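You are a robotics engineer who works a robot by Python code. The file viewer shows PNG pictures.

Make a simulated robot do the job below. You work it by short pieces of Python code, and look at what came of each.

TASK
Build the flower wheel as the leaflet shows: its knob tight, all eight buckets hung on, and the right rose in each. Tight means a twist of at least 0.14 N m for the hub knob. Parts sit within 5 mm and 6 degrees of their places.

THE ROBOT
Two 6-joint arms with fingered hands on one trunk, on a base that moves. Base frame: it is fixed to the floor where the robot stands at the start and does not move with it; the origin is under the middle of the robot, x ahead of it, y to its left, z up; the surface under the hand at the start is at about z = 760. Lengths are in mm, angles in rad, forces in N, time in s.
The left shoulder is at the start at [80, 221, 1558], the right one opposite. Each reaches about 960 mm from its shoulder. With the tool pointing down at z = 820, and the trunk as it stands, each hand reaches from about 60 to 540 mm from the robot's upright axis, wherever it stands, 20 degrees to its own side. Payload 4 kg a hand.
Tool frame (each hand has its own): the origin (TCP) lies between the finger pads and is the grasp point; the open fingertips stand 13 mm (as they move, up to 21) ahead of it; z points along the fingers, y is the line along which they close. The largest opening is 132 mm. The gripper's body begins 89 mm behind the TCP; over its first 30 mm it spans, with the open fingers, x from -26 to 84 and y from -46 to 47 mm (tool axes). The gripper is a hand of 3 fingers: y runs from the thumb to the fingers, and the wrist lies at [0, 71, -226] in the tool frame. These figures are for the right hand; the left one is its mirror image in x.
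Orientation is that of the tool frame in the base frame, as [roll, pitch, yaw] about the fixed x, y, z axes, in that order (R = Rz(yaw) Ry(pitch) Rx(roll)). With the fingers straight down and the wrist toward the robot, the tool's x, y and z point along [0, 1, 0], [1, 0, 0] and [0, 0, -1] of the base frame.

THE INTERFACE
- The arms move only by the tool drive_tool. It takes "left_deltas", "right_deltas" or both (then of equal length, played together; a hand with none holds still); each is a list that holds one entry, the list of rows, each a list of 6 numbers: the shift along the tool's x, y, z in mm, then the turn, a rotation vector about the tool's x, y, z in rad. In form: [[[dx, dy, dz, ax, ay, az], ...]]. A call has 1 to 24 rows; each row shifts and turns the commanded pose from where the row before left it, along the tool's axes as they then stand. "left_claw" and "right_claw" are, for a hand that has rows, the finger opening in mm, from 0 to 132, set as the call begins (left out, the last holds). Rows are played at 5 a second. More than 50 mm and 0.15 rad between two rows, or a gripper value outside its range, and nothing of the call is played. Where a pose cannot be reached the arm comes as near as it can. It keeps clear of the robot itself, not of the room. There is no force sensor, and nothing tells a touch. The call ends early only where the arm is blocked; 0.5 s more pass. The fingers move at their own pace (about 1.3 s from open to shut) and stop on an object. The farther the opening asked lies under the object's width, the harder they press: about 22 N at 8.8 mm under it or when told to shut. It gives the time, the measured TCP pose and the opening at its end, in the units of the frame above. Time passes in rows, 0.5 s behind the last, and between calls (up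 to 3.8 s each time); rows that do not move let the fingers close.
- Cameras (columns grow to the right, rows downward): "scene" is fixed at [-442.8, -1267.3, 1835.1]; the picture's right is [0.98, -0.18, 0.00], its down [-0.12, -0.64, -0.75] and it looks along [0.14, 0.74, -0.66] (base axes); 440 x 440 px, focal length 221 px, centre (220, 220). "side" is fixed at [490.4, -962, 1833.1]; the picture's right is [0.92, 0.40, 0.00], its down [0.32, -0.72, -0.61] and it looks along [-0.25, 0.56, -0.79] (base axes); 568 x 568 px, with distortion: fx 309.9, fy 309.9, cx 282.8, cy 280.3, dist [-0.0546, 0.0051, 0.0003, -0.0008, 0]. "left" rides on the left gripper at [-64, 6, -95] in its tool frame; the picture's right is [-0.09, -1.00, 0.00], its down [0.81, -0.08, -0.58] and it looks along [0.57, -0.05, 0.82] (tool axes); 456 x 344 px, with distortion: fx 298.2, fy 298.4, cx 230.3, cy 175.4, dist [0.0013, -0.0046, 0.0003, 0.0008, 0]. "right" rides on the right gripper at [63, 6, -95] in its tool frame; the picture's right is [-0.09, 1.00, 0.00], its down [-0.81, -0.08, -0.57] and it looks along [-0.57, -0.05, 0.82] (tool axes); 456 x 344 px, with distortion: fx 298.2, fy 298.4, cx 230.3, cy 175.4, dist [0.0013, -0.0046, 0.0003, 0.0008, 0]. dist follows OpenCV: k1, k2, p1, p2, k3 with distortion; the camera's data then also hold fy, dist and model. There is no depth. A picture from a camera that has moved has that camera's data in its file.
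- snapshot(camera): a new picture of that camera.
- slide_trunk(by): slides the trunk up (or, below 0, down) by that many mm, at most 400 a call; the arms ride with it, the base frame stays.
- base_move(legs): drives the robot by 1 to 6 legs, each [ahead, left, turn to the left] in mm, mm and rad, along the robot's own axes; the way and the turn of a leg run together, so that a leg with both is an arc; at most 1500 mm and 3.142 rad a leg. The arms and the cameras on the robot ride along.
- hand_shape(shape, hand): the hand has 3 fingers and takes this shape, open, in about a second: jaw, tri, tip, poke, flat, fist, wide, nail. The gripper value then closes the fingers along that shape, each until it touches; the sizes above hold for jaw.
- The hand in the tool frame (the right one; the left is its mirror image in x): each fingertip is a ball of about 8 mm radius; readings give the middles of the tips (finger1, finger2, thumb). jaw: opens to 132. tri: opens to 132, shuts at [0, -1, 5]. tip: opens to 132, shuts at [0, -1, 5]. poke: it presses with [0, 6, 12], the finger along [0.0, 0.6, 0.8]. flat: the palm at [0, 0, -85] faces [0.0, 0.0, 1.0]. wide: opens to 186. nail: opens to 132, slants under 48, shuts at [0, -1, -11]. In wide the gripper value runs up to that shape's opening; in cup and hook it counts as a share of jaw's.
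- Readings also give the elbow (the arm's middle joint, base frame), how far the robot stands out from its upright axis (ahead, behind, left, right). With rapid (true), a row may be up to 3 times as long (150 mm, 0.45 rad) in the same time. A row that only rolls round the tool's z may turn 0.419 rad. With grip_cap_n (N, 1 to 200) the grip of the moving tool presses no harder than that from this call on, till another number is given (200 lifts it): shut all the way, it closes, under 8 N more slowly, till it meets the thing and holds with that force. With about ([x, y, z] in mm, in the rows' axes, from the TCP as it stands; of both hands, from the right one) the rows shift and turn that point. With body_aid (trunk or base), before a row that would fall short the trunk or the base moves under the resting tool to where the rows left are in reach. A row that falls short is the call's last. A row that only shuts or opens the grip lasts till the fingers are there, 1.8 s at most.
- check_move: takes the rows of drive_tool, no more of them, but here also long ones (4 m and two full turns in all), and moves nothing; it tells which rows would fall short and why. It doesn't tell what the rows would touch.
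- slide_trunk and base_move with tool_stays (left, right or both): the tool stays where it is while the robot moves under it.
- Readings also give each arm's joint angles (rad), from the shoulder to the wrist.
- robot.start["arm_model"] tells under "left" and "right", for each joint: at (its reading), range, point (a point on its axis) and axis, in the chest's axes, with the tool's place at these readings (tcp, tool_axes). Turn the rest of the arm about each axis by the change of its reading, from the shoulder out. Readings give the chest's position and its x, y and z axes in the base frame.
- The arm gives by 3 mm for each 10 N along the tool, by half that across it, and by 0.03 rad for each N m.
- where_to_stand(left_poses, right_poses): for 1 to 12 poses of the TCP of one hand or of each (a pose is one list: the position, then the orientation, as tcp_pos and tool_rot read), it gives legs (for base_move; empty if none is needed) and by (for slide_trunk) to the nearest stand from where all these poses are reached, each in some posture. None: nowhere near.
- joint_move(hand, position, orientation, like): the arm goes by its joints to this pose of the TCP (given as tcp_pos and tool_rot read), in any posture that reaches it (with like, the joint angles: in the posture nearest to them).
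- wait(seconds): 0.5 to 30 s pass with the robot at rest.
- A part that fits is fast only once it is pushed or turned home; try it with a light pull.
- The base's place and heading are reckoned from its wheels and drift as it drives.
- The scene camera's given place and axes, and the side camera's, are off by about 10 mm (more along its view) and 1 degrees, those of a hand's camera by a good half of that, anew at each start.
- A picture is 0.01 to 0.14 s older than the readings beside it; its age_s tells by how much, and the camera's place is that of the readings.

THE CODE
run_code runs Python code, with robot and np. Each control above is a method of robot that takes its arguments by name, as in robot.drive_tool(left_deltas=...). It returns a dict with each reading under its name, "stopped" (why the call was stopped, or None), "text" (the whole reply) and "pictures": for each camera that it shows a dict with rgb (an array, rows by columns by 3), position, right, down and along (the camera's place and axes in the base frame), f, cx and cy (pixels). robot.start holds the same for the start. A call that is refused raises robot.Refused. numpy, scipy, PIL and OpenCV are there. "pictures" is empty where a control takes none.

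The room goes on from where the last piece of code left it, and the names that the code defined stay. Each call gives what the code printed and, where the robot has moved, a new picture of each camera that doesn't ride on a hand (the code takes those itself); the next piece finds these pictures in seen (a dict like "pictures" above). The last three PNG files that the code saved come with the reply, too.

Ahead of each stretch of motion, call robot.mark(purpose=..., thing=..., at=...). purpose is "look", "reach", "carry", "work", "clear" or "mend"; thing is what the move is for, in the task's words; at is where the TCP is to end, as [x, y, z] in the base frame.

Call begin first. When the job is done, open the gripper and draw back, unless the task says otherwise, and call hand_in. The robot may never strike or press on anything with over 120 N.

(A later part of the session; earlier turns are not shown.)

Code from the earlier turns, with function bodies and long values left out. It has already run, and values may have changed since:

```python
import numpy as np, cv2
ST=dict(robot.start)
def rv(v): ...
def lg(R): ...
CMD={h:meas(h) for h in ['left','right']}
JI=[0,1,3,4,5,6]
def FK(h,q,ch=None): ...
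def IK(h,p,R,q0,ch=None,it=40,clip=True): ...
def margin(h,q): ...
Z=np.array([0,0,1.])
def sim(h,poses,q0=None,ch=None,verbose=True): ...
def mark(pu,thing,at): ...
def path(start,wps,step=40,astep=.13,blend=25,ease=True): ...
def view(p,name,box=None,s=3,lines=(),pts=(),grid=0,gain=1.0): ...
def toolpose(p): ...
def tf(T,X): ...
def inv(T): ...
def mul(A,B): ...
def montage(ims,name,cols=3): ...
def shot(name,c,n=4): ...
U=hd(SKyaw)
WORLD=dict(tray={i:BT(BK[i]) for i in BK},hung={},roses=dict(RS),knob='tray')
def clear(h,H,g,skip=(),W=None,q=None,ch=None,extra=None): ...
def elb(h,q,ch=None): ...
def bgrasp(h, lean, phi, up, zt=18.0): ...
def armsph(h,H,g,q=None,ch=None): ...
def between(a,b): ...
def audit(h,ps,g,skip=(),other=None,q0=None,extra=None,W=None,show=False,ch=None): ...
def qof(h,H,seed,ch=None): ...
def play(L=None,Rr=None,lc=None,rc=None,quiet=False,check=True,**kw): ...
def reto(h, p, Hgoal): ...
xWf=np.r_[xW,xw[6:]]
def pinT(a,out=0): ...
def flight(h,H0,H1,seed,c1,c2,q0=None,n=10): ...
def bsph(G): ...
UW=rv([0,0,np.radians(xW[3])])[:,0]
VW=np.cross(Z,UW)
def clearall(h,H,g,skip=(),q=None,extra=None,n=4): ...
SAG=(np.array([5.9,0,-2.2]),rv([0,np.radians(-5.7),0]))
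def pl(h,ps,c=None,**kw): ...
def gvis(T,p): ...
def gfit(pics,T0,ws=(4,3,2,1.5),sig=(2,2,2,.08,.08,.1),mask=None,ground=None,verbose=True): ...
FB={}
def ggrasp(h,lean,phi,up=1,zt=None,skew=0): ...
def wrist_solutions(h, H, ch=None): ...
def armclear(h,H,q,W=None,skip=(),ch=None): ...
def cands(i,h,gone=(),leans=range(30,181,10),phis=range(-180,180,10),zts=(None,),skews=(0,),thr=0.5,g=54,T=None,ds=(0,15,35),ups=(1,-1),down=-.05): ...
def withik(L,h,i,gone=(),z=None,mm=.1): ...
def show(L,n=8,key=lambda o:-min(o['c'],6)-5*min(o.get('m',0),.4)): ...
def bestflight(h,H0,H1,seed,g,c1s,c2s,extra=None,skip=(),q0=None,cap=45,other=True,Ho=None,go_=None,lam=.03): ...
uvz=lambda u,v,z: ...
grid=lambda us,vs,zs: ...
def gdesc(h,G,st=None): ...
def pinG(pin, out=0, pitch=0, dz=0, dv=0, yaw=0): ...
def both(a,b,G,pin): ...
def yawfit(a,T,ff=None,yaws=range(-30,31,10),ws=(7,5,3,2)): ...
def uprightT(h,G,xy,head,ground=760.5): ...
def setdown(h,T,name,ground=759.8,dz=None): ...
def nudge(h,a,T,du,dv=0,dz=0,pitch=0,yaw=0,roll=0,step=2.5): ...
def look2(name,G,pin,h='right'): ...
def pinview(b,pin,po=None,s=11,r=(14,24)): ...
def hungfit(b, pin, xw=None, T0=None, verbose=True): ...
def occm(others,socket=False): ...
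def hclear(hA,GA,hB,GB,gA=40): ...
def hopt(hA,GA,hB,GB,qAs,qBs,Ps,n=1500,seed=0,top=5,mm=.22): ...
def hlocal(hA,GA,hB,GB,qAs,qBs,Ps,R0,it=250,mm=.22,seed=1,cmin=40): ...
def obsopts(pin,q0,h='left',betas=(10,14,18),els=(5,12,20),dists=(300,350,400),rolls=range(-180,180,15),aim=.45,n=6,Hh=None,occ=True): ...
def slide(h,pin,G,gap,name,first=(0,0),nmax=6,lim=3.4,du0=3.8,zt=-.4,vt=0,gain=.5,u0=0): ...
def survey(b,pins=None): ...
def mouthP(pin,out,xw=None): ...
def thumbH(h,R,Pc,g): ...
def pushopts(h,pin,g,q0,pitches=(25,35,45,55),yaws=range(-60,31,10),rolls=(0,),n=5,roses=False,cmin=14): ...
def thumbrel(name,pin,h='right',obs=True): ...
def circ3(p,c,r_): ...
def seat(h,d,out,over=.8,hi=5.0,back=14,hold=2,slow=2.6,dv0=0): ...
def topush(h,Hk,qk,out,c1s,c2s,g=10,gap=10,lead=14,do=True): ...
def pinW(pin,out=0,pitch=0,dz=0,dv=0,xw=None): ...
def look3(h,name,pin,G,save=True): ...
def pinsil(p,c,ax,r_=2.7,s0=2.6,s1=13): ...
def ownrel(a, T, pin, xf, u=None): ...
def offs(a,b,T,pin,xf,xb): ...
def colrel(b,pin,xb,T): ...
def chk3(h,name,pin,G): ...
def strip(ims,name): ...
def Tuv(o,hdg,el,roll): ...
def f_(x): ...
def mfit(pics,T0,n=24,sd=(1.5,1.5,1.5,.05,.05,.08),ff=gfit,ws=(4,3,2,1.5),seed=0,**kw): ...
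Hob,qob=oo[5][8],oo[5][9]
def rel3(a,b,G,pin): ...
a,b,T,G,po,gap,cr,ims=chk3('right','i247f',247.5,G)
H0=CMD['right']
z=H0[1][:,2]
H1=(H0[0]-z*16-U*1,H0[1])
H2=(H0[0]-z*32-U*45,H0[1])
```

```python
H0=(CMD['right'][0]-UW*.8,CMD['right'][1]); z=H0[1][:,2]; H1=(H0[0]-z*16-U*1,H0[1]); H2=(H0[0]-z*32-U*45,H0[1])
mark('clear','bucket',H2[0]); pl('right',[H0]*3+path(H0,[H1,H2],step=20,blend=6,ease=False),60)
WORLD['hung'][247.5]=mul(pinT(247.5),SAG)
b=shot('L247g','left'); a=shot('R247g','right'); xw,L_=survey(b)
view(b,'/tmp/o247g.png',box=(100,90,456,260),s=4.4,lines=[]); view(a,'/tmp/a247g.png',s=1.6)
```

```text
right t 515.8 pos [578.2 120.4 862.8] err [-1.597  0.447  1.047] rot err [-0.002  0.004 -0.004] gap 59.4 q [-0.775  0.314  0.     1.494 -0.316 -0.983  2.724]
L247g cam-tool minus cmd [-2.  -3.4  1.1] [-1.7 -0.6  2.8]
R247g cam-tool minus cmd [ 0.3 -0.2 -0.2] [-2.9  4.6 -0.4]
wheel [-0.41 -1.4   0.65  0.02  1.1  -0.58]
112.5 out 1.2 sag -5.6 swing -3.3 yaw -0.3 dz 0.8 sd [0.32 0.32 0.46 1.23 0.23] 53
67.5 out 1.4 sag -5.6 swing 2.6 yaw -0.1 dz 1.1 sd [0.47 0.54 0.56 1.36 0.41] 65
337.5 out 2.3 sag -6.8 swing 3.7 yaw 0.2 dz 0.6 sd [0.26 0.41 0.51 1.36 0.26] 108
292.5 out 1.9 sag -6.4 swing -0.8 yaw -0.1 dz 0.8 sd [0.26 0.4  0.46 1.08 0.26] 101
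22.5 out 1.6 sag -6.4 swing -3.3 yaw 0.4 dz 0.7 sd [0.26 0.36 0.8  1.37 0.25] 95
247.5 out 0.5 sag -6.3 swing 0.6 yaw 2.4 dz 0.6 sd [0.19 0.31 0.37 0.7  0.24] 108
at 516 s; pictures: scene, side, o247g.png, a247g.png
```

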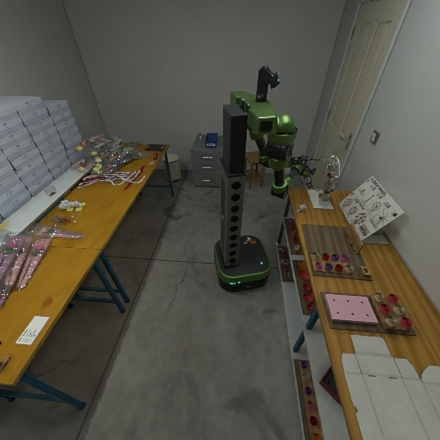

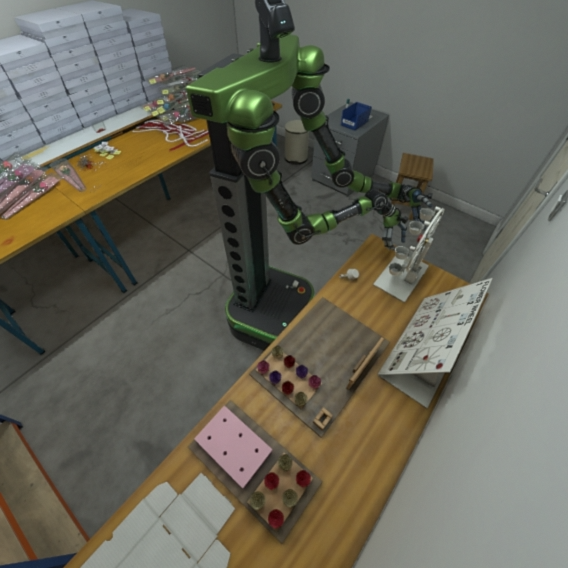

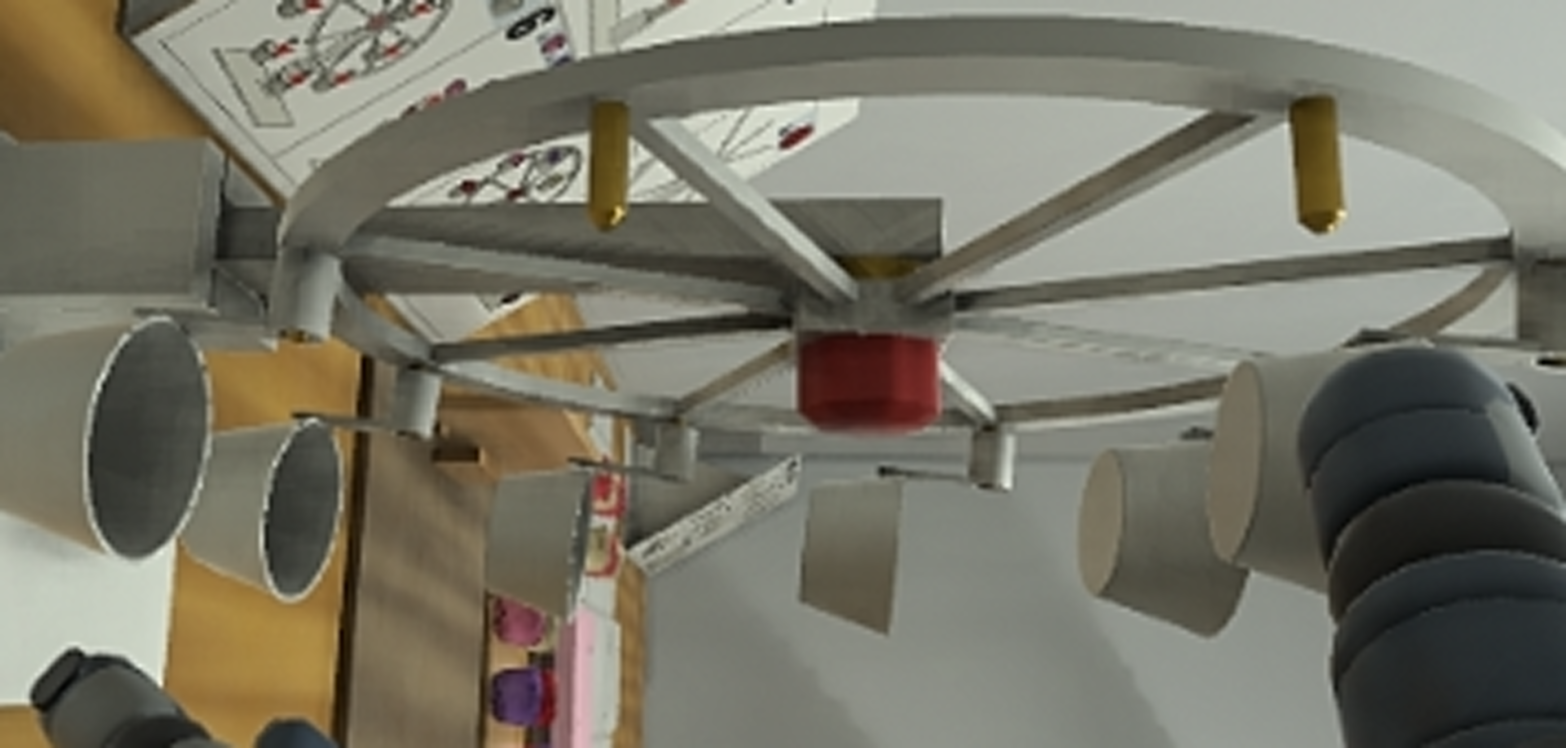

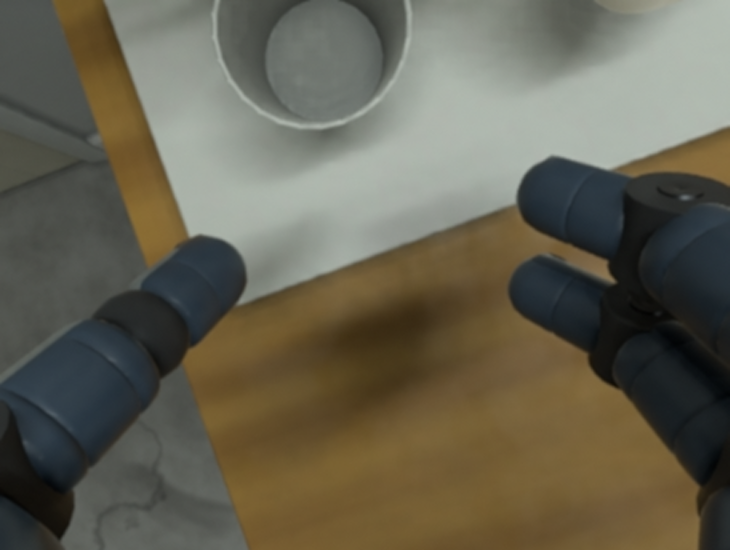

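```python
XW=xw.copy(); XW[:3]=xWf[:3]+uvz(-.4,-.5,.3)
T2=gfit([b],FB[2],ws=(6,4,3,2),ground=759.8); print((T2[0]-FB[2][0]).round(1),np.degrees(lg(FB[2][1].T@T2[1])).round(1))
for lean in (30,38):
  for ph in (-30,-20,-10,0,10,20):
    Gb=bgrasp('right',lean,ph,1,17.5); H=mul(pinG(202.5,0,0),Gb); qs_=[q for q in wrist_solutions('right',H) if q[5]<0]
    print(lean,ph,clearall('right',H,58,n=2),[(q[JI].round(2).tolist(),round(elb('right',q)),round(armclear('right',H,q)[0])) for q in qs_])
L=cands(2,'left',leans=(140,150,160),phis=range(-180,180,15),zts=(14.5,),ups=(1,-1),thr=2)
L=[o_ for o_ in withik(L,'left',2) if o_['q'][5]<0]; print(len(L)); show(L,30,key=lambda o:(o['up'],o['lean'],o['phi']))
```

```text
fit [ 1.043 -2.02   1.217  0.063  0.112  0.199] 
 sd [0.709 1.211 0.501 0.024 0.011 0.04 ] [('L247g', 73, 0.43)]
[1.8 0.1 0.7] [ 3.6  6.4 11.4]
30 -30 [('wheel', 3.4, [66.0, -2.0, -103.0]), ('h112.5', 26.1, [66.0, 14.0, -103.0])] []
30 -20 [('wheel', 3.7, [66.0, -2.0, -103.0]), ('h112.5', 25.6, [66.0, 14.0, -103.0])] [([-0.72, 0.61, 1.17, -0.28, -0.98, 2.78], 169, 59)]
30 -10 [('wheel', 4.1, [66.0, -2.0, -103.0]), ('h112.5', 25.5, [66.0, 14.0, -103.0])] [([-0.69, 0.57, 1.25, -0.09, -0.98, 2.53], 166, 48)]
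30 0 [('wheel', 4.7, [66.0, -2.0, -103.0]), ('h112.5', 25.8, [66.0, 14.0, -103.0])] [([-0.66, 0.53, 1.31, 0.09, -1.0, 2.29], 166, 37)]
30 10 [('wheel', 5.2, [66.0, 14.0, -103.0]), ('h112.5', 20.8, [0.0, 50.0, -201.0])] [([-0.62, 0.52, 1.34, 0.28, -1.05, 2.05], 169, 26)]
30 20 [('wheel', 3.1, [66.0, 14.0, -103.0]), ('h112.5', 9.1, [0.0, 50.0, -201.0])] [([-0.57, 0.51, 1.34, 0.44, -1.12, 1.84], 175, 15)]
38 -30 [('wheel', 19.0, [66.0, -2.0, -103.0]), ('h112.5', 36.7, [66.0, 14.0, -103.0])] []
38 -20 [('wheel', 20.1, [66.0, -2.0, -103.0]), ('h112.5', 33.9, [66.0, 14.0, -103.0])] [([-0.77, 0.59, 1.16, -0.45, -0.93, 2.83], 156, 83)]
38 -10 [('wheel', 20.8, [66.0, -2.0, -103.0]), ('h112.5', 31.1, [66.0, 14.0, -103.0])] [([-0.74, 0.53, 1.26, -0.25, -0.9, 2.57], 151, 72)]
38 0 [('wheel', 21.3, [66.0, -2.0, -103.0]), ('h112.5', 28.5, [66.0, 14.0, -103.0])] [([-0.7, 0.48, 1.34, -0.03, -0.9, 2.3], 149, 60)]
38 10 [('wheel', 19.1, [12.0, 37.0, 4.0]), ('h112.5', 26.1, [66.0, 14.0, -103.0])] [([-0.65, 0.45, 1.39, 0.19, -0.93, 2.03], 151, 48)]
38 20 [('wheel', 13.1, [12.0, 37.0, 4.0]), ('h112.5', 24.1, [66.0, 14.0, -103.0])] [([-0.6, 0.44, 1.41, 0.39, -1.0, 1.78], 156, 37)]
12
    {'up': -1, 'lean': 140, 'phi': -165, 'zt': 14.5, 'sk': 0, 'c': 5.7, 'k': 'table', 'm': 0.44} hd 91 pitch 69 [-0.73  0.22  1.55  0.1  -1.44  2.56]
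    {'up': -1, 'lean': 140, 'phi': -150, 'zt': 14.5, 'sk': 0, 'c': 11.0, 'k': 'table', 'm': 0.58} hd 83 pitch 78 [-0.65  0.17  1.63  0.33 -1.43  2.31]
    {'up': -1, 'lean': 140, 'phi': -135, 'zt': 14.5, 'sk': 0, 'c': 16.8, 'k': 'table', 'm': 0.54} hd 61 pitch 87 [-0.56  0.14  1.65  0.58 -1.47  2.04]
    {'up': -1, 'lean': 140, 'phi': -120, 'zt': 14.5, 'sk': 0, 'c': 13.9, 'k': 'table', 'm': 0.44} hd -97 pitch 83 [-0.46  0.14  1.6   0.8  -1.57  1.78]
    {'up': -1, 'lean': 140, 'phi': -105, 'zt': 14.5, 'sk': 0, 'c': 8.1, 'k': 'table', 'm': 0.3} hd -107 pitch 73 [-0.38  0.18  1.5   0.99 -1.7   1.53]
    {'up': -1, 'lean': 140, 'phi': -90, 'zt': 14.5, 'sk': 0, 'c': 2.6, 'k': 'table', 'm': 0.14} hd -114 pitch 64 [-0.32  0.25  1.34  1.12 -1.86  1.3 ]
    {'up': -1, 'lean': 150, 'phi': -165, 'zt': 14.5, 'sk': 0, 'c': 5.7, 'k': 'table', 'm': 0.41} hd 119 pitch 69 [-0.66  0.28  1.47  0.23 -1.5   2.59]
    {'up': -1, 'lean': 150, 'phi': -150, 'zt': 14.5, 'sk': 0, 'c': 11.0, 'k': 'table', 'm': 0.49} hd 128 pitch 76 [-0.59  0.25  1.51  0.45 -1.52  2.35]
    {'up': -1, 'lean': 150, 'phi': -135, 'zt': 14.5, 'sk': 0, 'c': 16.8, 'k': 'table', 'm': 0.43} hd 159 pitch 81 [-0.52  0.23  1.51  0.65 -1.58  2.1 ]
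    {'up': -1, 'lean': 150, 'phi': -120, 'zt': 14.5, 'sk': 0, 'c': 12.4, 'k': 'table', 'm': 0.33} hd -159 pitch 79 [-0.45  0.25  1.45  0.84 -1.68  1.85]
    {'up': -1, 'lean': 150, 'phi': -105, 'zt': 14.5, 'sk': 0, 'c': 7.7, 'k': 'table', 'm': 0.2} hd -141 pitch 73 [-0.39  0.29  1.34  0.98 -1.8   1.62]
    {'up': 1, 'lean': 160, 'phi': -90, 'zt': 14.5, 'sk': 0, 'c': 3.4, 'k': 'table', 'm': 0.2} hd -160 pitch 63 [-0.62  0.36  1.34 -0.31 -1.81 -1.88]
at 516 s; pictures: none, as the robot has not moved
```

```python
for ph in (-150,-140,-130,-120):
    GA_=ggrasp('left',148,ph,-1,14.5); print(ph,[(pr,tuple(map(float,hclear('left',GA_,'right',bgrasp('right',39,pr,1,16.5))))) for pr in (-20,-10,0,10)])
GA=ggrasp('left',148,-140,-1,14.5); GB=bgrasp('right',39,-10,1,16.5)
qLs=[np.array([-.52,.15,0,1.7,.65,-1.58,2.1]),qob]; qRs=[np.array(ST['right_joint angles']),np.array([-0.74,0.5,0,1.3,-0.25,-0.9,2.57])]
Ps=[(x,y,z) for x in (440,480) for y in (-40,20,80) for z in (900,950)]
res=hopt('left',GA,'right',GB,qLs,qRs,Ps,n=2500,top=5)
```

```text
-150 [(-20, (-3.1, -1.4, -2.6)), (-10, (-7.7, -6.2, -7.8)), (0, (-10.7, -10.4, -11.3)), (10, (-11.5, -10.8, -12.4))]
-140 [(-20, (1.5, 3.4, 3.0)), (-10, (-3.1, -1.4, -2.6)), (0, (-7.7, -6.2, -7.8)), (10, (-10.7, -10.4, -11.3))]
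-130 [(-20, (6.1, 8.0, 8.6)), (-10, (1.5, 3.4, 3.0)), (0, (-3.1, -1.4, -2.6)), (10, (-7.7, -6.2, -7.8))]
-120 [(-20, (11.0, 12.5, 14.3)), (-10, (6.1, 8.0, 8.6)), (0, (1.5, 3.4, 3.0)), (10, (-3.1, -1.4, -2.6))]
10.68 [440.  20. 950.] [-0.1  -0.57  0.82] [0.53 0.67 0.53] [ 0.01 -0.17  1.47  2.26 -1.06  2.67] [-0.04 -0.22  1.98  1.54 -1.64  0.67]
11.52 [440.  80. 900.] [ 0.64 -0.75  0.19] [ 0.63  0.37 -0.68] [ 0.28 -0.11  1.64  1.07 -1.65 -1.71] [-0.23 -0.03  1.81  1.34 -1.15  2.38]
11.93 [480.  80. 950.] [ 0.41 -0.56  0.72] [ 0.91  0.21 -0.36] [ 0.22  0.04  1.33  1.57 -1.46 -2.27] [-0.37  0.    2.07  0.9  -1.16  2.23]
10.97 [440.  80. 950.] [ 0.73 -0.62  0.31] [ 0.57  0.3  -0.76] [ 0.29 -0.18  1.73  1.25 -1.59 -1.58] [-0.27  0.11  1.92  1.1  -1.38  2.65]
10.99 [440.  80. 950.] [ 0.53 -0.56  0.63] [ 0.77 -0.01 -0.64] [ 0.22 -0.02  1.33  1.57 -1.64 -1.98] [-0.46  0.05  2.13  0.61 -1.33  2.74]
at 516 s; pictures: none, as the robot has not moved
```

```python
GA=ggrasp('left',145,-112,-1,14.5); GB=bgrasp('right',39,-12,1,16.5); print(hclear('left',GA,'right',GB))
Hg2=mul(FB[2],GA); qg2=[q for q in wrist_solutions('left',Hg2) if q[5]<0][0]; print(qg2.round(2),clearall('left',Hg2,56,skip=('b2',),n=2),elb('left',qg2))
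qLs=[qg2,qob]; qRs=[np.array(ST['right_joint angles']),np.array([-0.74,0.5,0,1.3,-0.25,-0.9,2.57])]
res=hopt('left',GA,'right',GB,qLs,qRs,Ps,n=3000,top=6,seed=3)
```

```text
(np.float64(11.2), np.float64(12.6), np.float64(13.9))
[-0.42  0.21  0.    1.48  0.91 -1.69  1.69] [('table', 10.6, [-12.0, 36.0, 4.0]), ('h337.5', 33.2, [-66.0, 14.0, -103.0])] 135.7078972655242
10.18 [480.  20. 950.] [ 0.06 -0.57  0.82] [0.73 0.58 0.36] [-0.07 -0.22  1.54  2.5  -0.79  2.36] [-0.07 -0.15  1.97  1.51 -1.47  1.04]
11.53 [440.  80. 900.] [ 0.65 -0.55  0.53] [ 0.73  0.25 -0.63] [ 0.28 -0.27  1.7   1.29 -1.17 -2.2 ] [-0.35  0.02  1.94  0.96 -1.28  2.43]
12.07 [480.  80. 950.] [ 0.21 -0.48  0.85] [ 0.98  0.06 -0.2 ] [ 0.21 -0.01  1.36  1.78 -1.27 -2.77] [-0.53 -0.06  2.16  0.52 -1.03  2.33]
11.03 [480.  80. 950.] [ 0.37 -0.53  0.76] [ 0.88 -0.06 -0.47] [ 0.23  0.01  1.39  1.6  -1.36 -2.43] [-0.51  0.07  2.11  0.44 -1.23  2.67]
11.4 [480.  20. 900.] [ 0.27 -0.92  0.28] [ 0.7  -0.01 -0.71] [ 0.06  0.15  1.44  0.98 -1.59 -2.1 ] [-0.18 -0.15  2.01  0.94 -0.89  2.72]
11.05 [440. -40. 900.] [ 0.67 -0.73 -0.14] [ 0.28  0.42 -0.86] [-0.16 -0.11  1.9   0.65 -1.56 -1.24] [ 0.1   0.08  1.63  1.39 -1.55  2.71]
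at 516 s; pictures: none, as the robot has not moved
```

```python
_,Th,qa,qb=res[0]; HA=mul(Th,GA); HB=mul(Th,GB); print(HA[0].round(),HA[1][:,2].round(2),HB[0].round(),HB[1][:,2].round(2))
Ha2=(Hg2[0]-Hg2[1][:,2]*65,Hg2[1]); qa2=qof('left',Ha2,qg2)
wL=flight('left',Ha2,HA,qa,Z*40,VW*40-Z*20,q0=qa2); QwL,_=sim('left',wL[::3],qa2,verbose=False)
SL=[armsph('left',H,56,q) for H,q in zip([Hg2,Ha2]+wL[::3],[qg2,qa2]+list(QwL))]
cand=[]
for x in (440,480,520):
  for y in (-140,-180,-220,-260):
    for z in (960,1000,1050):
        H=(np.array([x,y,z],float),HB[1]); q,e=IK('right',*H,qb)
        if e>2e-3 or margin('right',q)<.2 or q[1]<-.3 or elb('right',q)<20: continue
        S_=armsph('right',H,60,q); bb=min(between(S_,s_) for s_ in SL); c=clear('right',H,60,q=q)[0]
        if bb>45 and c>50: cand.append((np.linalg.norm(H[0]-HB[0])+np.linalg.norm(H[0]-CMD['right'][0]),H,q,bb,c))
cand.sort(key=lambda o:o[0])
for o_ in cand[:5]: print(round(o_[0]),o_[1][0],o_[2][JI].round(2),round(o_[3]),round(o_[4]))
```

```text
[480.  25. 948.] [ 0.25 -0.9   0.36] [477.  17. 954.] [ 0.49  0.73 -0.48]
at 516 s; pictures: none, as the robot has not moved
```

```python
cand=[]; qR0=np.array(ST['right_joint angles'])
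for x in (480,520,560):
  for y in (-180,-220,-260,-300):
    for z in (960,1020,1080):
      for yw in (0,-20,-40):
        H=(np.array([x,y,z],float),rv([0,0,np.radians(yw)])@HB[1]); q,e=IK('right',*H,qb)
        if e>2e-3 or margin('right',q)<.2 or q[1]<-.3 or elb('right',q)<20: continue
        S_=armsph('right',H,60,q); bb=min(between(S_,s_) for s_ in SL); c=clear('right',H,60,q=q)[0]
        cand.append((np.linalg.norm(H[0]-HB[0])+np.linalg.norm(H[0]-CMD['right'][0])+5*max(0,45-bb)+5*max(0,50-c)+60*np.linalg.norm(q-qR0),H,q,bb,c,yw))
cand.sort(key=lambda o:o[0])
for o_ in cand[:8]: print(round(o_[0]),o_[1][0],o_[2][JI].round(2),round(o_[3]),round(o_[4]),o_[5])
print([ (FK('left',q)[2][5].round().tolist()) for q in [qg2,qa2]+list(QwL)])
```

```text
692 [ 560. -180.  960.] [ 0.26 -0.22  2.05  1.4  -1.12  1.09] 62 53 -40
698 [ 520. -180.  960.] [ 0.43 -0.13  1.98  1.55 -1.61  1.05] 58 82 -20
702 [ 560. -180.  960.] [ 0.38 -0.04  1.88  1.54 -1.57  1.05] 63 58 -20
709 [ 480. -180.  960.] [ 0.49 -0.23  2.07  1.56 -1.67  1.04] 61 112 -20
716 [ 520. -180. 1020.] [ 0.3  -0.28  2.29  1.34 -1.19  1.26] 88 71 -40
717 [ 560. -180. 1020.] [ 0.26 -0.17  2.2   1.31 -1.16  1.29] 97 52 -40
728 [ 520. -180. 1020.] [ 0.43 -0.09  2.12  1.56 -1.62  1.23] 90 79 -20
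730 [ 560. -180. 1020.] [ 0.38  0.    2.01  1.54 -1.58  1.22] 94 56 -20
[[500.0, 37.0, 997.0], [508.0, 48.0, 1061.0], [508.0, 53.0, 1060.0], [506.0, 67.0, 1057.0], [504.0, 81.0, 1053.0], [502.0, 96.0, 1048.0], [500.0, 110.0, 1043.0], [497.0, 125.0, 1037.0], [494.0, 139.0, 1029.0], [491.0, 153.0, 1021.0], [487.0, 166.0, 1013.0], [482.0, 179.0, 1005.0], [476.0, 191.0, 996.0], [470.0, 203.0, 986.0], [464.0, 213.0, 976.0], [456.0, 223.0, 965.0], [449.0, 231.0, 954.0], [440.0, 238.0, 943.0], [431.0, 244.0, 931.0], [422.0, 247.0, 920.0], [413.0, 248.0, 909.0], [404.0, 248.0, 899.0], [396.0, 246.0, 889.0], [387.0, 242.0, 881.0], [380.0, 236.0, 874.0], [373.0, 229.0, 868.0], [367.0, 222.0, 863.0], [362.0, 214.0, 859.0], [357.0, 205.0, 856.0]]
at 516 s; pictures: none, as the robot has not moved
```

```python
HW=(np.array([505.,-195,970]),rv([0,0,np.radians(-20)])@HB[1]); qw=qof('right',HW,cand[1][2])
c1,c2=bestflight('right',CMD['right'],HW,qw,60,grid((-50,-90),(0,-40),(0,40)),grid((0,-50),(60,),(0,-20)),other=False)
psR=path(CMD['right'],flight('right',CMD['right'],HW,qw,c1,c2),step=36,astep=.142)
c1,c2=bestflight('left',CMD['left'],Ha2,qa2,90,grid((-60,-120,-170),(0,-40),(0,)),grid((0,-40),(0,60),(40,70)),other=False)
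psL=path(CMD['left'],flight('left',CMD['left'],Ha2,qa2,c1,c2),step=34,astep=.135)
print(len(psR),len(psL))
for dl in (3,6):
    n=max(len(psR),len(psL)+dl); pL=[CMD['left']]*dl+psL; pL+=[pL[-1]]*(n-len(pL)); pR=psR+[psR[-1]]*(n-len(psR))
    QR=audit('right',pR,60,other=pL); QL=audit('left',pL,56,other=pR)
    print(n,min(between(armsph('left',A,70,qa_),armsph('right',B,60,qb_)) for A,B,qa_,qb_ in zip(pL,pR,QL,QR)))
```

```text
[(array([-90., -40.,  40.]), array([-50.,  60., -20.]), np.float64(52.7), 369, np.float64(0.28)), (array([-90., -40.,   0.]), array([-50.,  60.,   0.]), np.float64(48.1), 370, np.float64(0.28))]
[(array([-60., -40.,   0.]), array([-0., 60., 40.]), np.float64(63.7), 378, np.float64(0.19)), (array([-60., -40.,   0.]), array([ 0.,  0., 40.]), np.float64(59.4), 381, np.float64(0.19))]
12 14
right n 17 ikerr 0.000 margin 0.33 step 0.20 clear 50 h247.5 @0 hands 78 elbow 57 q [ 0.49 -0.15  2.02  1.57 -1.67  1.08]
left n 17 ikerr 0.000 margin 0.19 step 0.15 clear 36 h67.5 @16 hands 78 elbow 142 q [-0.39  0.24  1.63  0.94 -1.82  1.82]
17 77.96790917421414
right n 20 ikerr 0.000 margin 0.33 step 0.20 clear 50 h247.5 @0 hands 78 elbow 57 q [ 0.49 -0.15  2.02  1.57 -1.67  1.08]
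left n 20 ikerr 0.000 margin 0.19 step 0.15 clear 36 h67.5 @19 hands 78 elbow 142 q [-0.39  0.24  1.63  0.94 -1.82  1.82]
20 77.96790917421414
at 516 s; pictures: none, as the robot has not moved
```

```python
GA=ggrasp('left',140,-114,-1,15.3); Hg2=mul(FB[2],GA); qg2=qof('left',Hg2,qg2); Ha2=(Hg2[0]-Hg2[1][:,2]*55,Hg2[1]); qa2=qof('left',Ha2,qg2)
print(clear('left',Hg2,56,skip=('b2','table'),q=qg2),clear('left',Ha2,56,skip=('b2','table'),q=qa2),FK('left',qa2)[2][5].round())
c1,c2=bestflight('left',CMD['left'],Ha2,qa2,90,grid((-90,-140),(0,-40),(0,)),grid((-20,-50),(30,60),(30,50)),other=False,cap=60)
psL=path(CMD['left'],flight('left',CMD['left'],Ha2,qa2,c1,c2),step=34,astep=.135)
dl=3; n=max(len(psR),len(psL)+dl); pL=[CMD['left']]*dl+psL; pL+=[pL[-1]]*(n-len(pL)); pR=psR+[psR[-1]]*(n-len(psR))
QR=audit('right',pR,60,other=pL); QL=audit('left',pL,58,other=pR,show=True)
bb=min(between(armsph('left',A,70,qa_),armsph('right',B,60,qb_)) for A,B,qa_,qb_ in zip(pL,pR,QL,QR)); print(bb)
```

```text
(np.float64(40.46629605972989), 'h337.5') (np.float64(47.65190316163017), 'h337.5') [ 480.   52. 1053.]
[(array([-90., -40.,   0.]), array([-20.,  30.,  30.]), np.float64(76.4), 394, np.float64(0.28)), (array([-90., -40.,   0.]), array([-20.,  60.,  30.]), np.float64(71.3), 395, np.float64(0.28))]
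right n 17 ikerr 0.000 margin 0.33 step 0.20 clear 50 h247.5 @0 hands 81 elbow 57 q [ 0.49 -0.15  2.02  1.57 -1.67  1.08]
0 [658. 239. 951.] [ 0.44  0.42  0.93  2.13 -1.69  1.17] 67 wheel 90 261
1 [658. 239. 951.] [ 0.44  0.42  0.93  2.13 -1.69  1.17] 67 wheel 126 261
2 [658. 239. 951.] [ 0.44  0.42  0.93  2.13 -1.69  1.17] 67 wheel 161 261
3 [642. 235. 950.] [ 0.45  0.36  1.05  2.06 -1.69  1.21] 72 wheel 183 246
4 [616. 221. 947.] [ 0.45  0.28  1.23  1.96 -1.69  1.26] 80 wheel 182 219
5 [592. 201. 941.] [ 0.43  0.21  1.38  1.86 -1.7   1.31] 89 wheel 179 194
6 [569. 179. 934.] [ 0.4   0.15  1.51  1.77 -1.7   1.35] 100 wheel 179 172
7 [549. 155. 927.] [ 0.36  0.1   1.61  1.69 -1.7   1.39] 94 h247.5 183 155
8 [530. 130. 919.] [ 0.3   0.07  1.68  1.61 -1.71  1.43] 89 h247.5 187 140
9 [513. 105. 910.] [ 0.23  0.04  1.74  1.53 -1.71  1.47] 89 h247.5 193 130
10 [497.  78. 902.] [ 0.14  0.03  1.78  1.44 -1.71  1.51] 89 h112.5 193 123
11 [482.  51. 892.] [ 0.05  0.02  1.81  1.36 -1.72  1.55] 90 h112.5 178 120
12 [468.  24. 881.] [-0.05  0.03  1.82  1.27 -1.72  1.6 ] 88 table 158 119
13 [456.  -3. 871.] [-0.16  0.06  1.81  1.17 -1.72  1.65] 67 b2 138 120
14 [447. -28. 859.] [-0.27  0.09  1.78  1.06 -1.72  1.7 ] 49 b2 121 123
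15 [444. -48. 849.] [-0.37  0.14  1.73  0.95 -1.73  1.76] 38 b2 90 125
16 [444. -54. 845.] [-0.4   0.16  1.71  0.9  -1.73  1.78] 34 b2 81 127
left n 17 ikerr 0.000 margin 0.28 step 0.18 clear 34 b2 @16 hands 81 elbow 119 q [-0.4   0.16  1.71  0.9  -1.73  1.78]
80.54089167091622
at 516 s; pictures: none, as the robot has not moved
```

```python
mark('mend','bucket',Ha2[0]); play(pL,pR,58,58)
a=shot('Lf2a','left'); b=shot('Rf2a','right')
out=mfit([a],FB[2],n=14,sd=(2,2,2,.06,.06,.12),ws=(8,6,4,3,2),ground=759.8)
for o_ in out[:4]: print(o_[0],(o_[1][0]-FB[2][0]).round(1),np.degrees(lg(FB[2][1].T@o_[1][1])).round(1))
T2=out[0][1]
montage([view(a,None,s=2.2,lines=gvis(T2,a)),view(b,None,s=2.2,lines=gvis(T2,b))],'/tmp/f2a.png',2)
```

```text
left t 520.6 pos [442.7 -54.7 846. ] err [-1.203 -1.168  1.172] rot err [-0.004 -0.002  0.005] gap 58.0 q [-0.401  0.148  0.     1.735  0.904 -1.731  1.789]
right t 520.6 pos [ 503.  -196.5  971.1] err [-2.  -1.5  1.1] rot err [ 0.002  0.001 -0.003] gap 58.0 q [ 0.492 -0.161  0.     2.039  1.566 -1.67   1.08 ]
Lf2a cam-tool minus cmd [-1.4 -1.5  3.1] [-2.6 -1.8  4.3]
Rf2a cam-tool minus cmd [-1.3 -2.   0.9] [ 0.1  2.7 -1.4]
110.0 [0.5 1.3 3.9] [-1.7 -1.2 -2.9]
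110.0 [0.5 1.3 3.9] [-1.7 -1.2 -2.9]
110.0 [0.5 1.3 3.8] [-1.7 -1.2 -2.9]
110.0 [0.5 1.3 3.9] [-1.7 -1.2 -2.9]
at 521 s; pictures: scene, side
```

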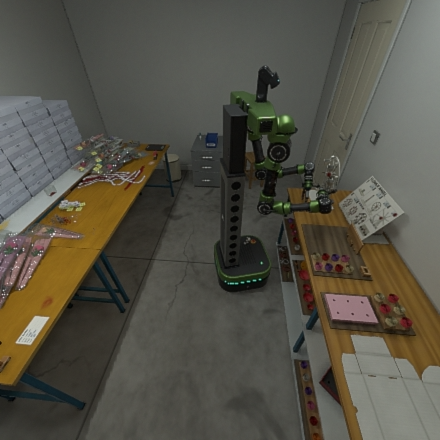

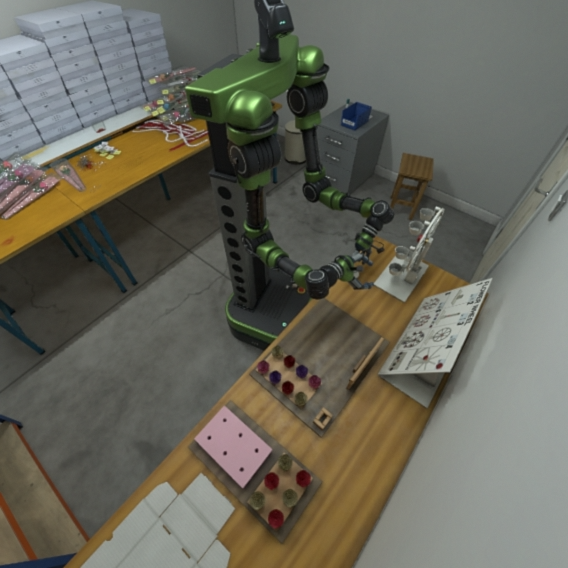

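View /tmp/f2a.png

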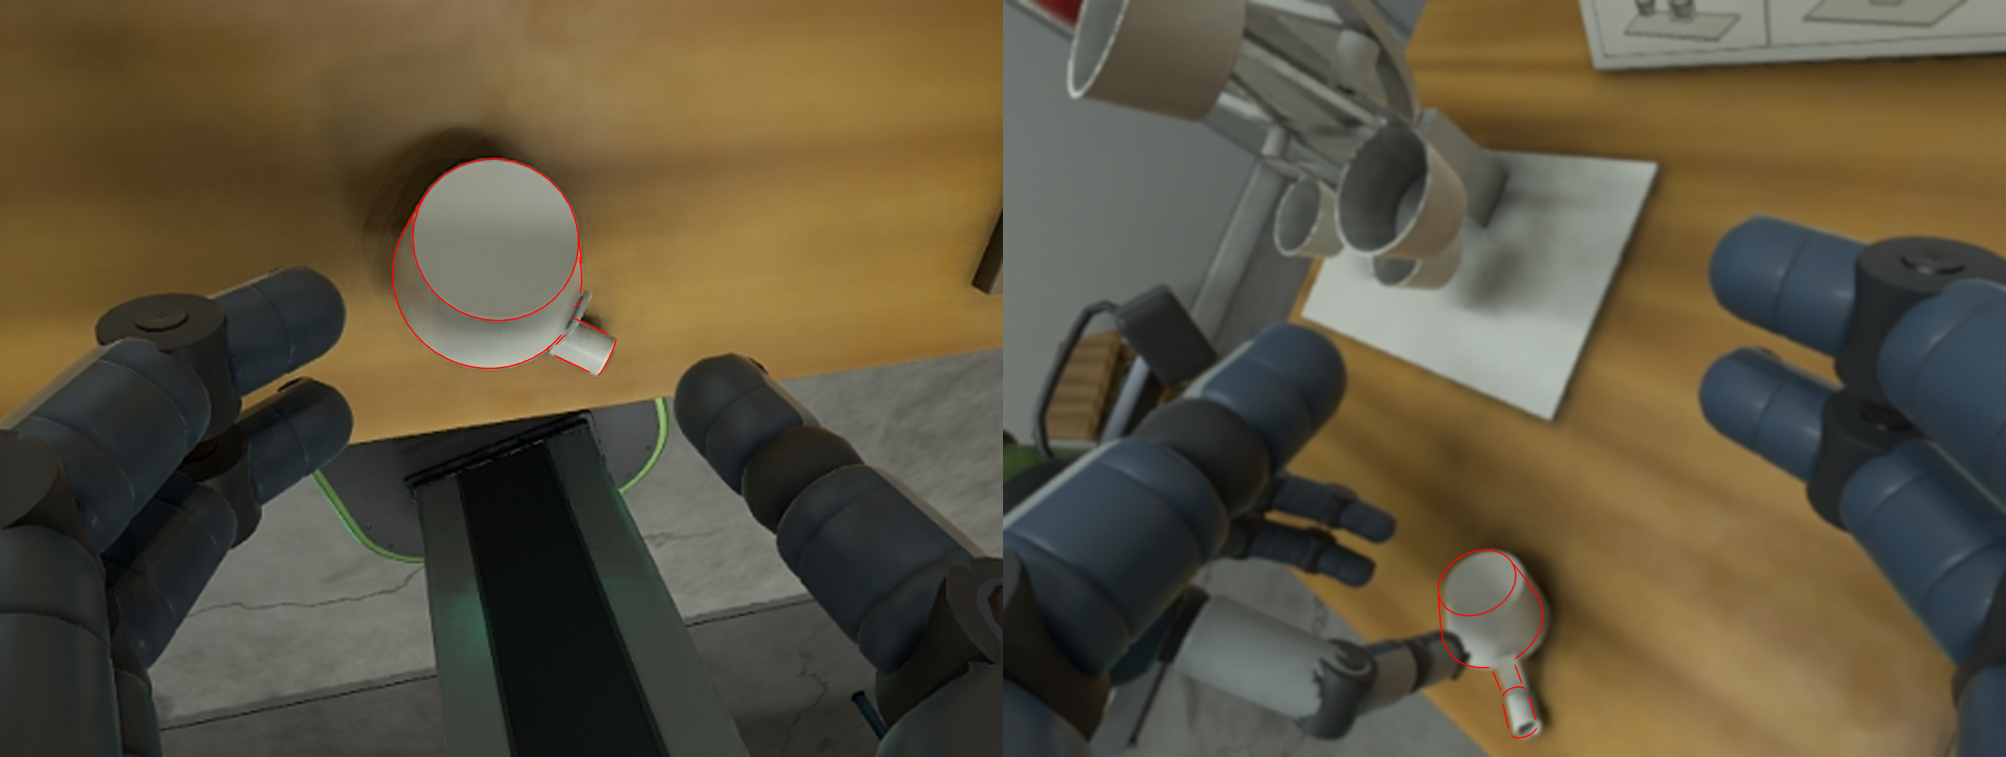

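```python
Hg=mul(T2,GA); H1=reto('left',a,Hg); print((H1[0]-Hg2[0]).round(1))
ps=path(CMD['left'],[(H1[0]-H1[1][:,2]*30,H1[1]),H1],step=13,blend=6); audit('left',ps,58,skip=('b2',))
mark('mend','bucket',H1[0]); pl('left',ps,58)
a=shot('Lf2b','left'); T2=gfit([a],T2,ws=(8,6,4,3,2),sig=(3,3,3,.03,.03,.04)); gdesc('left',mul(inv(toolpose(a)),T2))
view(a,'/tmp/f2b.png',s=2,lines=gvis(T2,a))
```

```text
[1.9 3.1 0.8]
left n 6 ikerr 0.000 margin 0.28 step 0.04 clear 14 table @5 hands 81 elbow 122 q [-0.44  0.16  1.57  0.83 -1.63  1.72]
left t 522.2 pos [442.9 -62.1 793.4] err [-0.802 -1.375  1.744] rot err [ 0.001 -0.004  0.002] gap 58.0 q [-0.445  0.152  0.     1.592  0.827 -1.63   1.728]
Lf2b cam-tool minus cmd [-0.6 -0.8  1.6] [-0.6 -3.6  1.4]
fit [ 0.627 -0.111 -1.417 -0.015  0.002 -0.006] 
 sd [0.104 0.053 0.153 0.003 0.002 0.006] [('Lf2b', 96, 0.21)]
lean 139.2 phi -113.6 skew 0.1 tips z [ 8.6 23.6 16. ] az [172. 142. -24.] pen [-8.1 -5.9 -7.6]
at 522 s; pictures: scene, side, f2b.png
```

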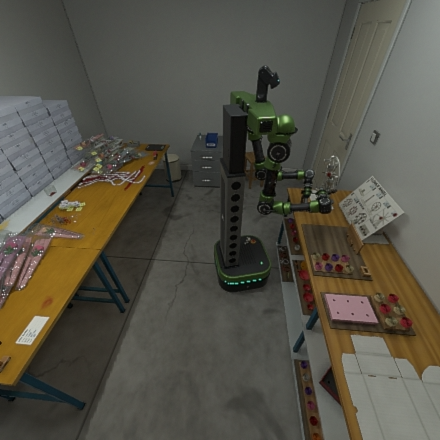

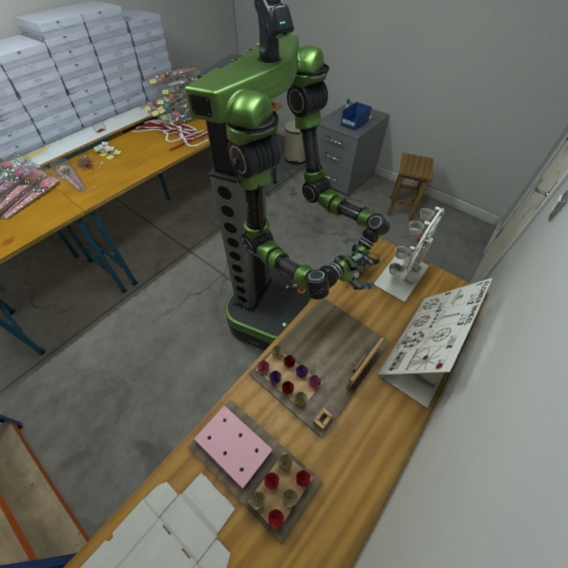

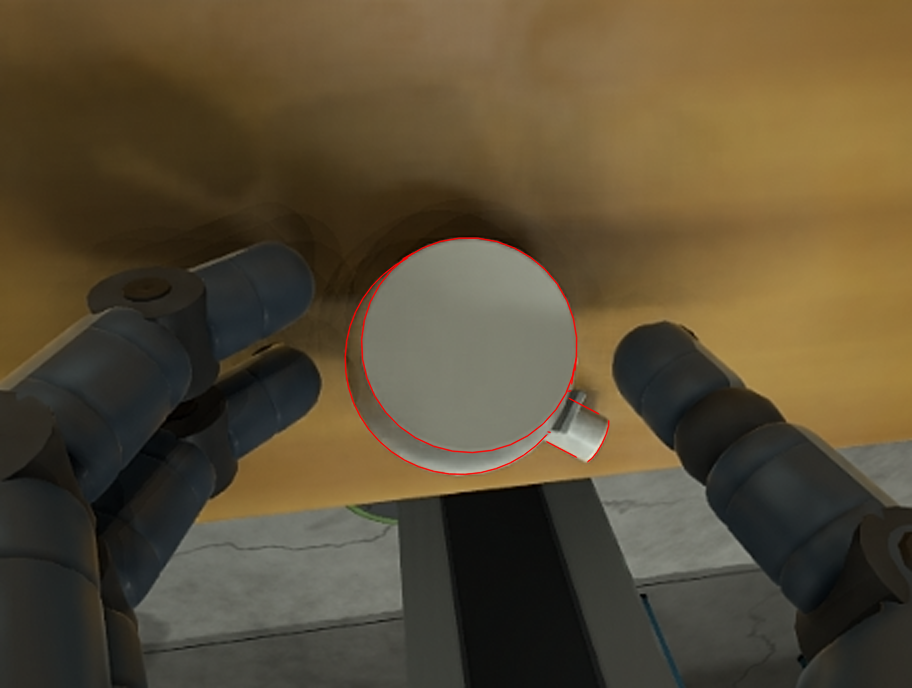

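```python
mark('mend','bucket',CMD['left'][0]); pl('left',[CMD['left']]*4,28,grip_cap_n=7)
a=shot('Lf2c','left'); T2=gfit([a],T2,ws=(8,6,4,3,2),sig=(3,3,3,.08,.08,.1)); GL=mul(inv(toolpose(a)),T2); gdesc('left',GL)
view(a,'/tmp/f2c.png',s=2,lines=gvis(T2,a))
del WORLD['tray'][2]
GA=inv(GL)
for pr in (-20,-12,-5): print(pr,hclear('left',GA,'right',bgrasp('right',39,pr,1,16.5),gA=40))
r4=hlocal('left',GA,'right',GB,qLs,qRs,[(480,20,950),(480,-20,950),(490,20,920),(500,-10,980)],Th[1],it=100,cmin=45)
```

```text
left t 523.6 pos [443.9 -61.3 793.1] err [ 0.198 -0.575  1.444] rot err [ 0.001 -0.004  0.002] gap 39.2 q [-0.445  0.15   0.     1.593  0.827 -1.63   1.728]
Lf2c cam-tool minus cmd [-0.9 -1.3  2. ] [-1.6 -3.3  2.4]
fit [ 1.006 -0.167  1.056  0.071  0.024  0.035] 
 sd [0.146 0.072 0.224 0.004 0.003 0.006] [('Lf2c', 60, 0.23)]
lean 142.2 phi -119.2 skew -2.8 tips z [ 7.6 23.1 18.2] az [173. 136. -24.] pen [2.4 3.2 3.2]
-20 (np.float64(11.4), np.float64(14.4), np.float64(15.5))
-12 (np.float64(8.9), np.float64(10.5), np.float64(11.0))
-5 (np.float64(5.2), np.float64(7.3), np.float64(7.1))
9.33 0 (480, 20, 950) [ 0.24 -0.24  0.94] [ 0.8   0.6  -0.05] [-0.13 -0.18  1.42  2.62 -0.79  2.64] [-0.21 -0.01  2.1   1.07 -1.57  1.57]
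9.57 0 (480, -20, 950) [ 0.32 -0.25  0.91] [ 0.85  0.51 -0.15] [-0.23 -0.17  1.44  2.55 -0.68  2.78] [-0.13 -0.01  2.13  1.07 -1.62  1.71]
9.79 0 (490, 20, 920) [-0.   -0.61  0.79] [0.85 0.42 0.33] [ 0.05 -0.07  1.4   2.07 -1.    2.73] [-0.13 -0.21  1.94  1.52 -1.21  1.01]
9.5 0 (500, -10, 980) [ 0.18 -0.31  0.93] [0.85 0.53 0.01] [-0.16 -0.11  1.46  2.46 -0.75  2.76] [-0.12 -0.01  2.16  1.11 -1.55  1.59]
at 524 s; pictures: scene, side, f2c.png
```

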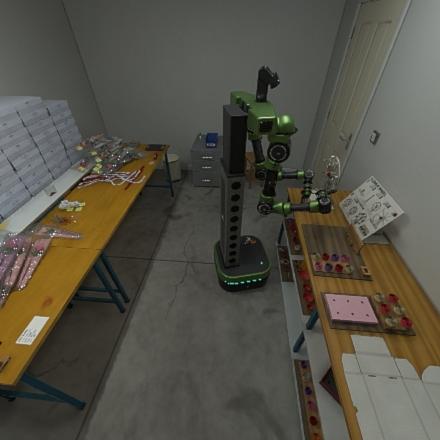

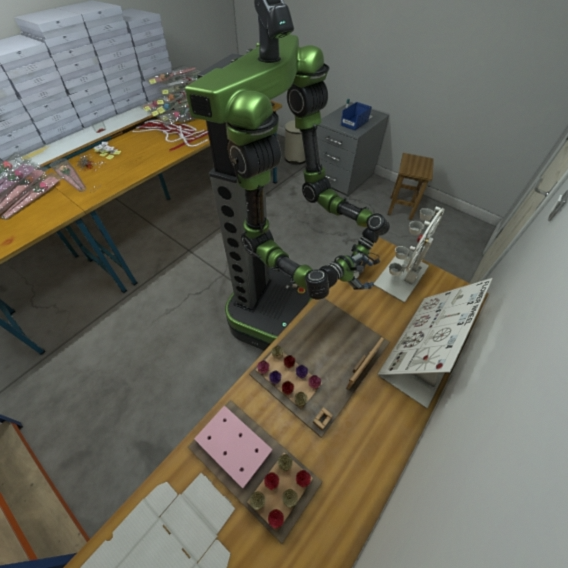

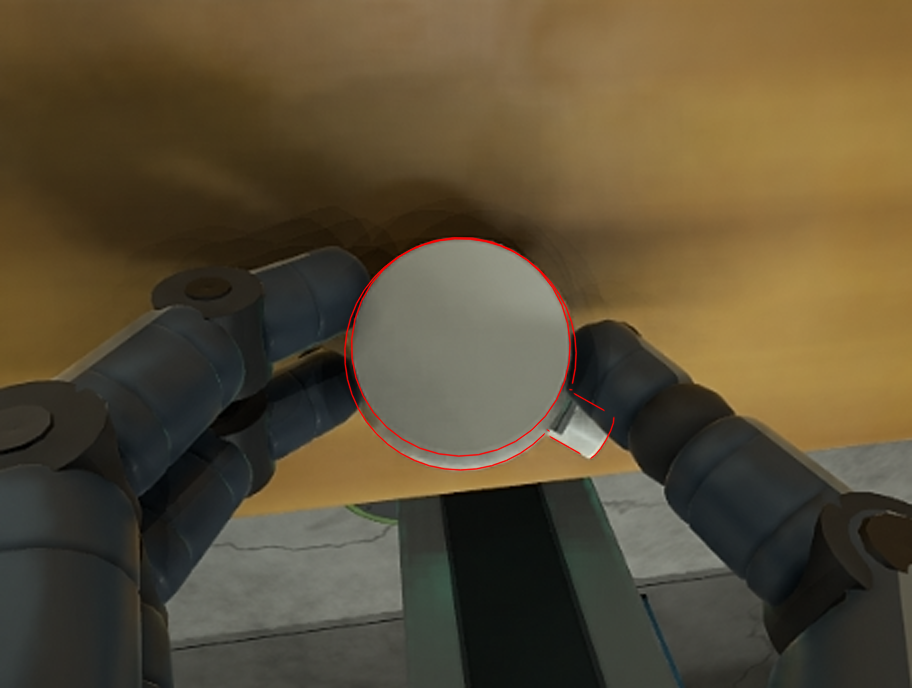

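```python
GB=bgrasp('right',39,-16,1,16.5)
_,Th,qa,qb,_=r4[0]; HA=mul(Th,GA); HB=mul(Th,GB); HBp=(HB[0]-HB[1][:,2]*45,HB[1])
p0,R0_=CMD['left']; W1=(p0+Z*8,R0_); W2=(p0+Z*32,R0_)
c1,c2=bestflight('left',W2,HA,qa,40,grid((0,-20),(0,30),(30,60)),grid((0,-40),(0,40),(0,-30)),extra=bsph(GL),other=True,cap=55)
psL=path(CMD['left'],[W1],step=4,ease=False); psL+=path(W1,[W2]+flight('left',W2,HA,qa,c1,c2),step=24,astep=.135,blend=8)
c1,c2=bestflight('right',CMD['right'],HBp,qb,60,grid((0,-30),(0,),(0,40)),[-HB[1][:,2]*d for d in (30,60)],other=False)
psR=path(CMD['right'],flight('right',CMD['right'],HBp,qb,c1,c2),step=26,astep=.11)
print(len(psL),len(psR))
n=max(len(psL)+1,len(psR)); psR=[CMD['right']]*(n-len(psR))+psR; psL=psL+[psL[-1]]*(n-len(psL))
QL=audit('left',psL,40,extra=bsph(GL),other=psR,show=True); QR=audit('right',psR,58,other=psL)
Bs=bsph(GL); print([round(min(between(armsph('right',B,58,qb_),(tf(A,Bs[:,:3]),Bs[:,3])),between(armsph('right',B,58,qb_),armsph('left',A,40,qa_)))) for A,B,qa_,qb_ in zip(psL,psR,QL,QR)])
```

```text
[(array([-0., 30., 30.]), array([0., 0., 0.]), np.float64(65.7), 156, np.float64(0.24)), (array([-0., 30., 60.]), array([0., 0., 0.]), np.float64(68.3), 156, np.float64(0.24))]
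[(array([0., 0., 0.]), array([ -8., -15.,  25.]), np.float64(74.0), 206, np.float64(0.28)), (array([-30.,   0.,   0.]), array([ -8., -15.,  25.]), np.float64(80.7), 210, np.float64(0.27))]
26 10
0 [444. -61. 796.] [-0.44  0.16  1.58  0.83 -1.64  1.73] 5 table 95 122
1 [444. -61. 800.] [-0.44  0.16  1.59  0.83 -1.65  1.74] 9 table 94 122
2 [444. -61. 813.] [-0.44  0.17  1.63  0.83 -1.67  1.77] 23 table 86 123
3 [445. -58. 826.] [-0.41  0.16  1.66  0.88 -1.67  1.81] 36 h337.5 88 124
4 [446. -54. 832.] [-0.36  0.14  1.67  0.96 -1.62  1.85] 37 h337.5 99 124
5 [447. -49. 837.] [-0.31  0.12  1.68  1.05 -1.58  1.89] 40 h337.5 109 123
6 [449. -44. 843.] [-0.26  0.1   1.68  1.13 -1.54  1.93] 47 h337.5 114 122
7 [451. -40. 850.] [-0.21  0.08  1.68  1.21 -1.5   1.97] 57 h337.5 114 120
8 [453. -35. 857.] [-0.17  0.06  1.68  1.29 -1.46  2.01] 66 table 117 118
9 [455. -30. 864.] [-0.13  0.04  1.67  1.37 -1.42  2.04] 72 table 122 115
10 [457. -25. 871.] [-0.09  0.02  1.66  1.45 -1.38  2.08] 77 table 129 112
11 [460. -20. 879.] [-0.05  0.    1.64  1.53 -1.34  2.12] 82 h337.5 134 109
12 [462. -15. 886.] [-0.03 -0.01  1.63  1.61 -1.3   2.16] 81 h337.5 138 106
13 [464. -10. 894.] [-0.   -0.03  1.61  1.68 -1.26  2.19] 82 h337.5 142 102
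14 [466.  -6. 901.] [ 0.02 -0.05  1.59  1.76 -1.22  2.23] 82 h247.5 144 98
15 [468.  -1. 908.] [ 0.03 -0.06  1.57  1.84 -1.18  2.27] 83 h247.5 148 95
16 [470.   3. 915.] [ 0.04 -0.08  1.55  1.92 -1.14  2.31] 84 h247.5 151 91
17 [471.   6. 921.] [ 0.04 -0.09  1.53  2.   -1.1   2.34] 81 table 147 87
18 [474.  11. 927.] [ 0.04 -0.1   1.51  2.08 -1.06  2.38] 72 table 133 84
19 [476.  15. 933.] [ 0.03 -0.12  1.49  2.16 -1.02  2.42] 65 table 118 81
20 [477.  17. 938.] [ 0.01 -0.13  1.47  2.25 -0.98  2.46] 58 table 101 78
21 [478.  20. 942.] [-0.01 -0.14  1.46  2.33 -0.94  2.5 ] 53 table 81 75
22 [479.  22. 945.] [-0.04 -0.15  1.44  2.41 -0.9   2.54] 50 table 61 73
23 [480.  23. 948.] [-0.07 -0.17  1.43  2.5  -0.85  2.58] 48 table 44 71
24 [480.  24. 949.] [-0.11 -0.18  1.42  2.58 -0.81  2.62] 47 table 30 70
25 [480.  24. 949.] [-0.13 -0.18  1.42  2.62 -0.79  2.64] 46 table 24 70
26 [480.  24. 949.] [-0.13 -0.18  1.42  2.62 -0.79  2.64] 46 table 22 70
left n 27 ikerr 0.000 margin 0.24 step 0.08 clear 5 table @0 hands 22 elbow 70 q [-0.13 -0.18  1.42  2.62 -0.79  2.64]
right n 27 ikerr 0.000 margin 0.29 step 0.09 clear 72 h22.5 @23 hands 22 elbow 67 q [-0.2  -0.03  2.26  1.04 -1.62  1.72]
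[95, 94, 86, 88, 99, 109, 114, 114, 117, 122, 129, 126, 121, 118, 117, 120, 124, 121, 107, 92, 78, 67, 55, 42, 30, 24, 22]
at 524 s; pictures: none, as the robot has not moved
```

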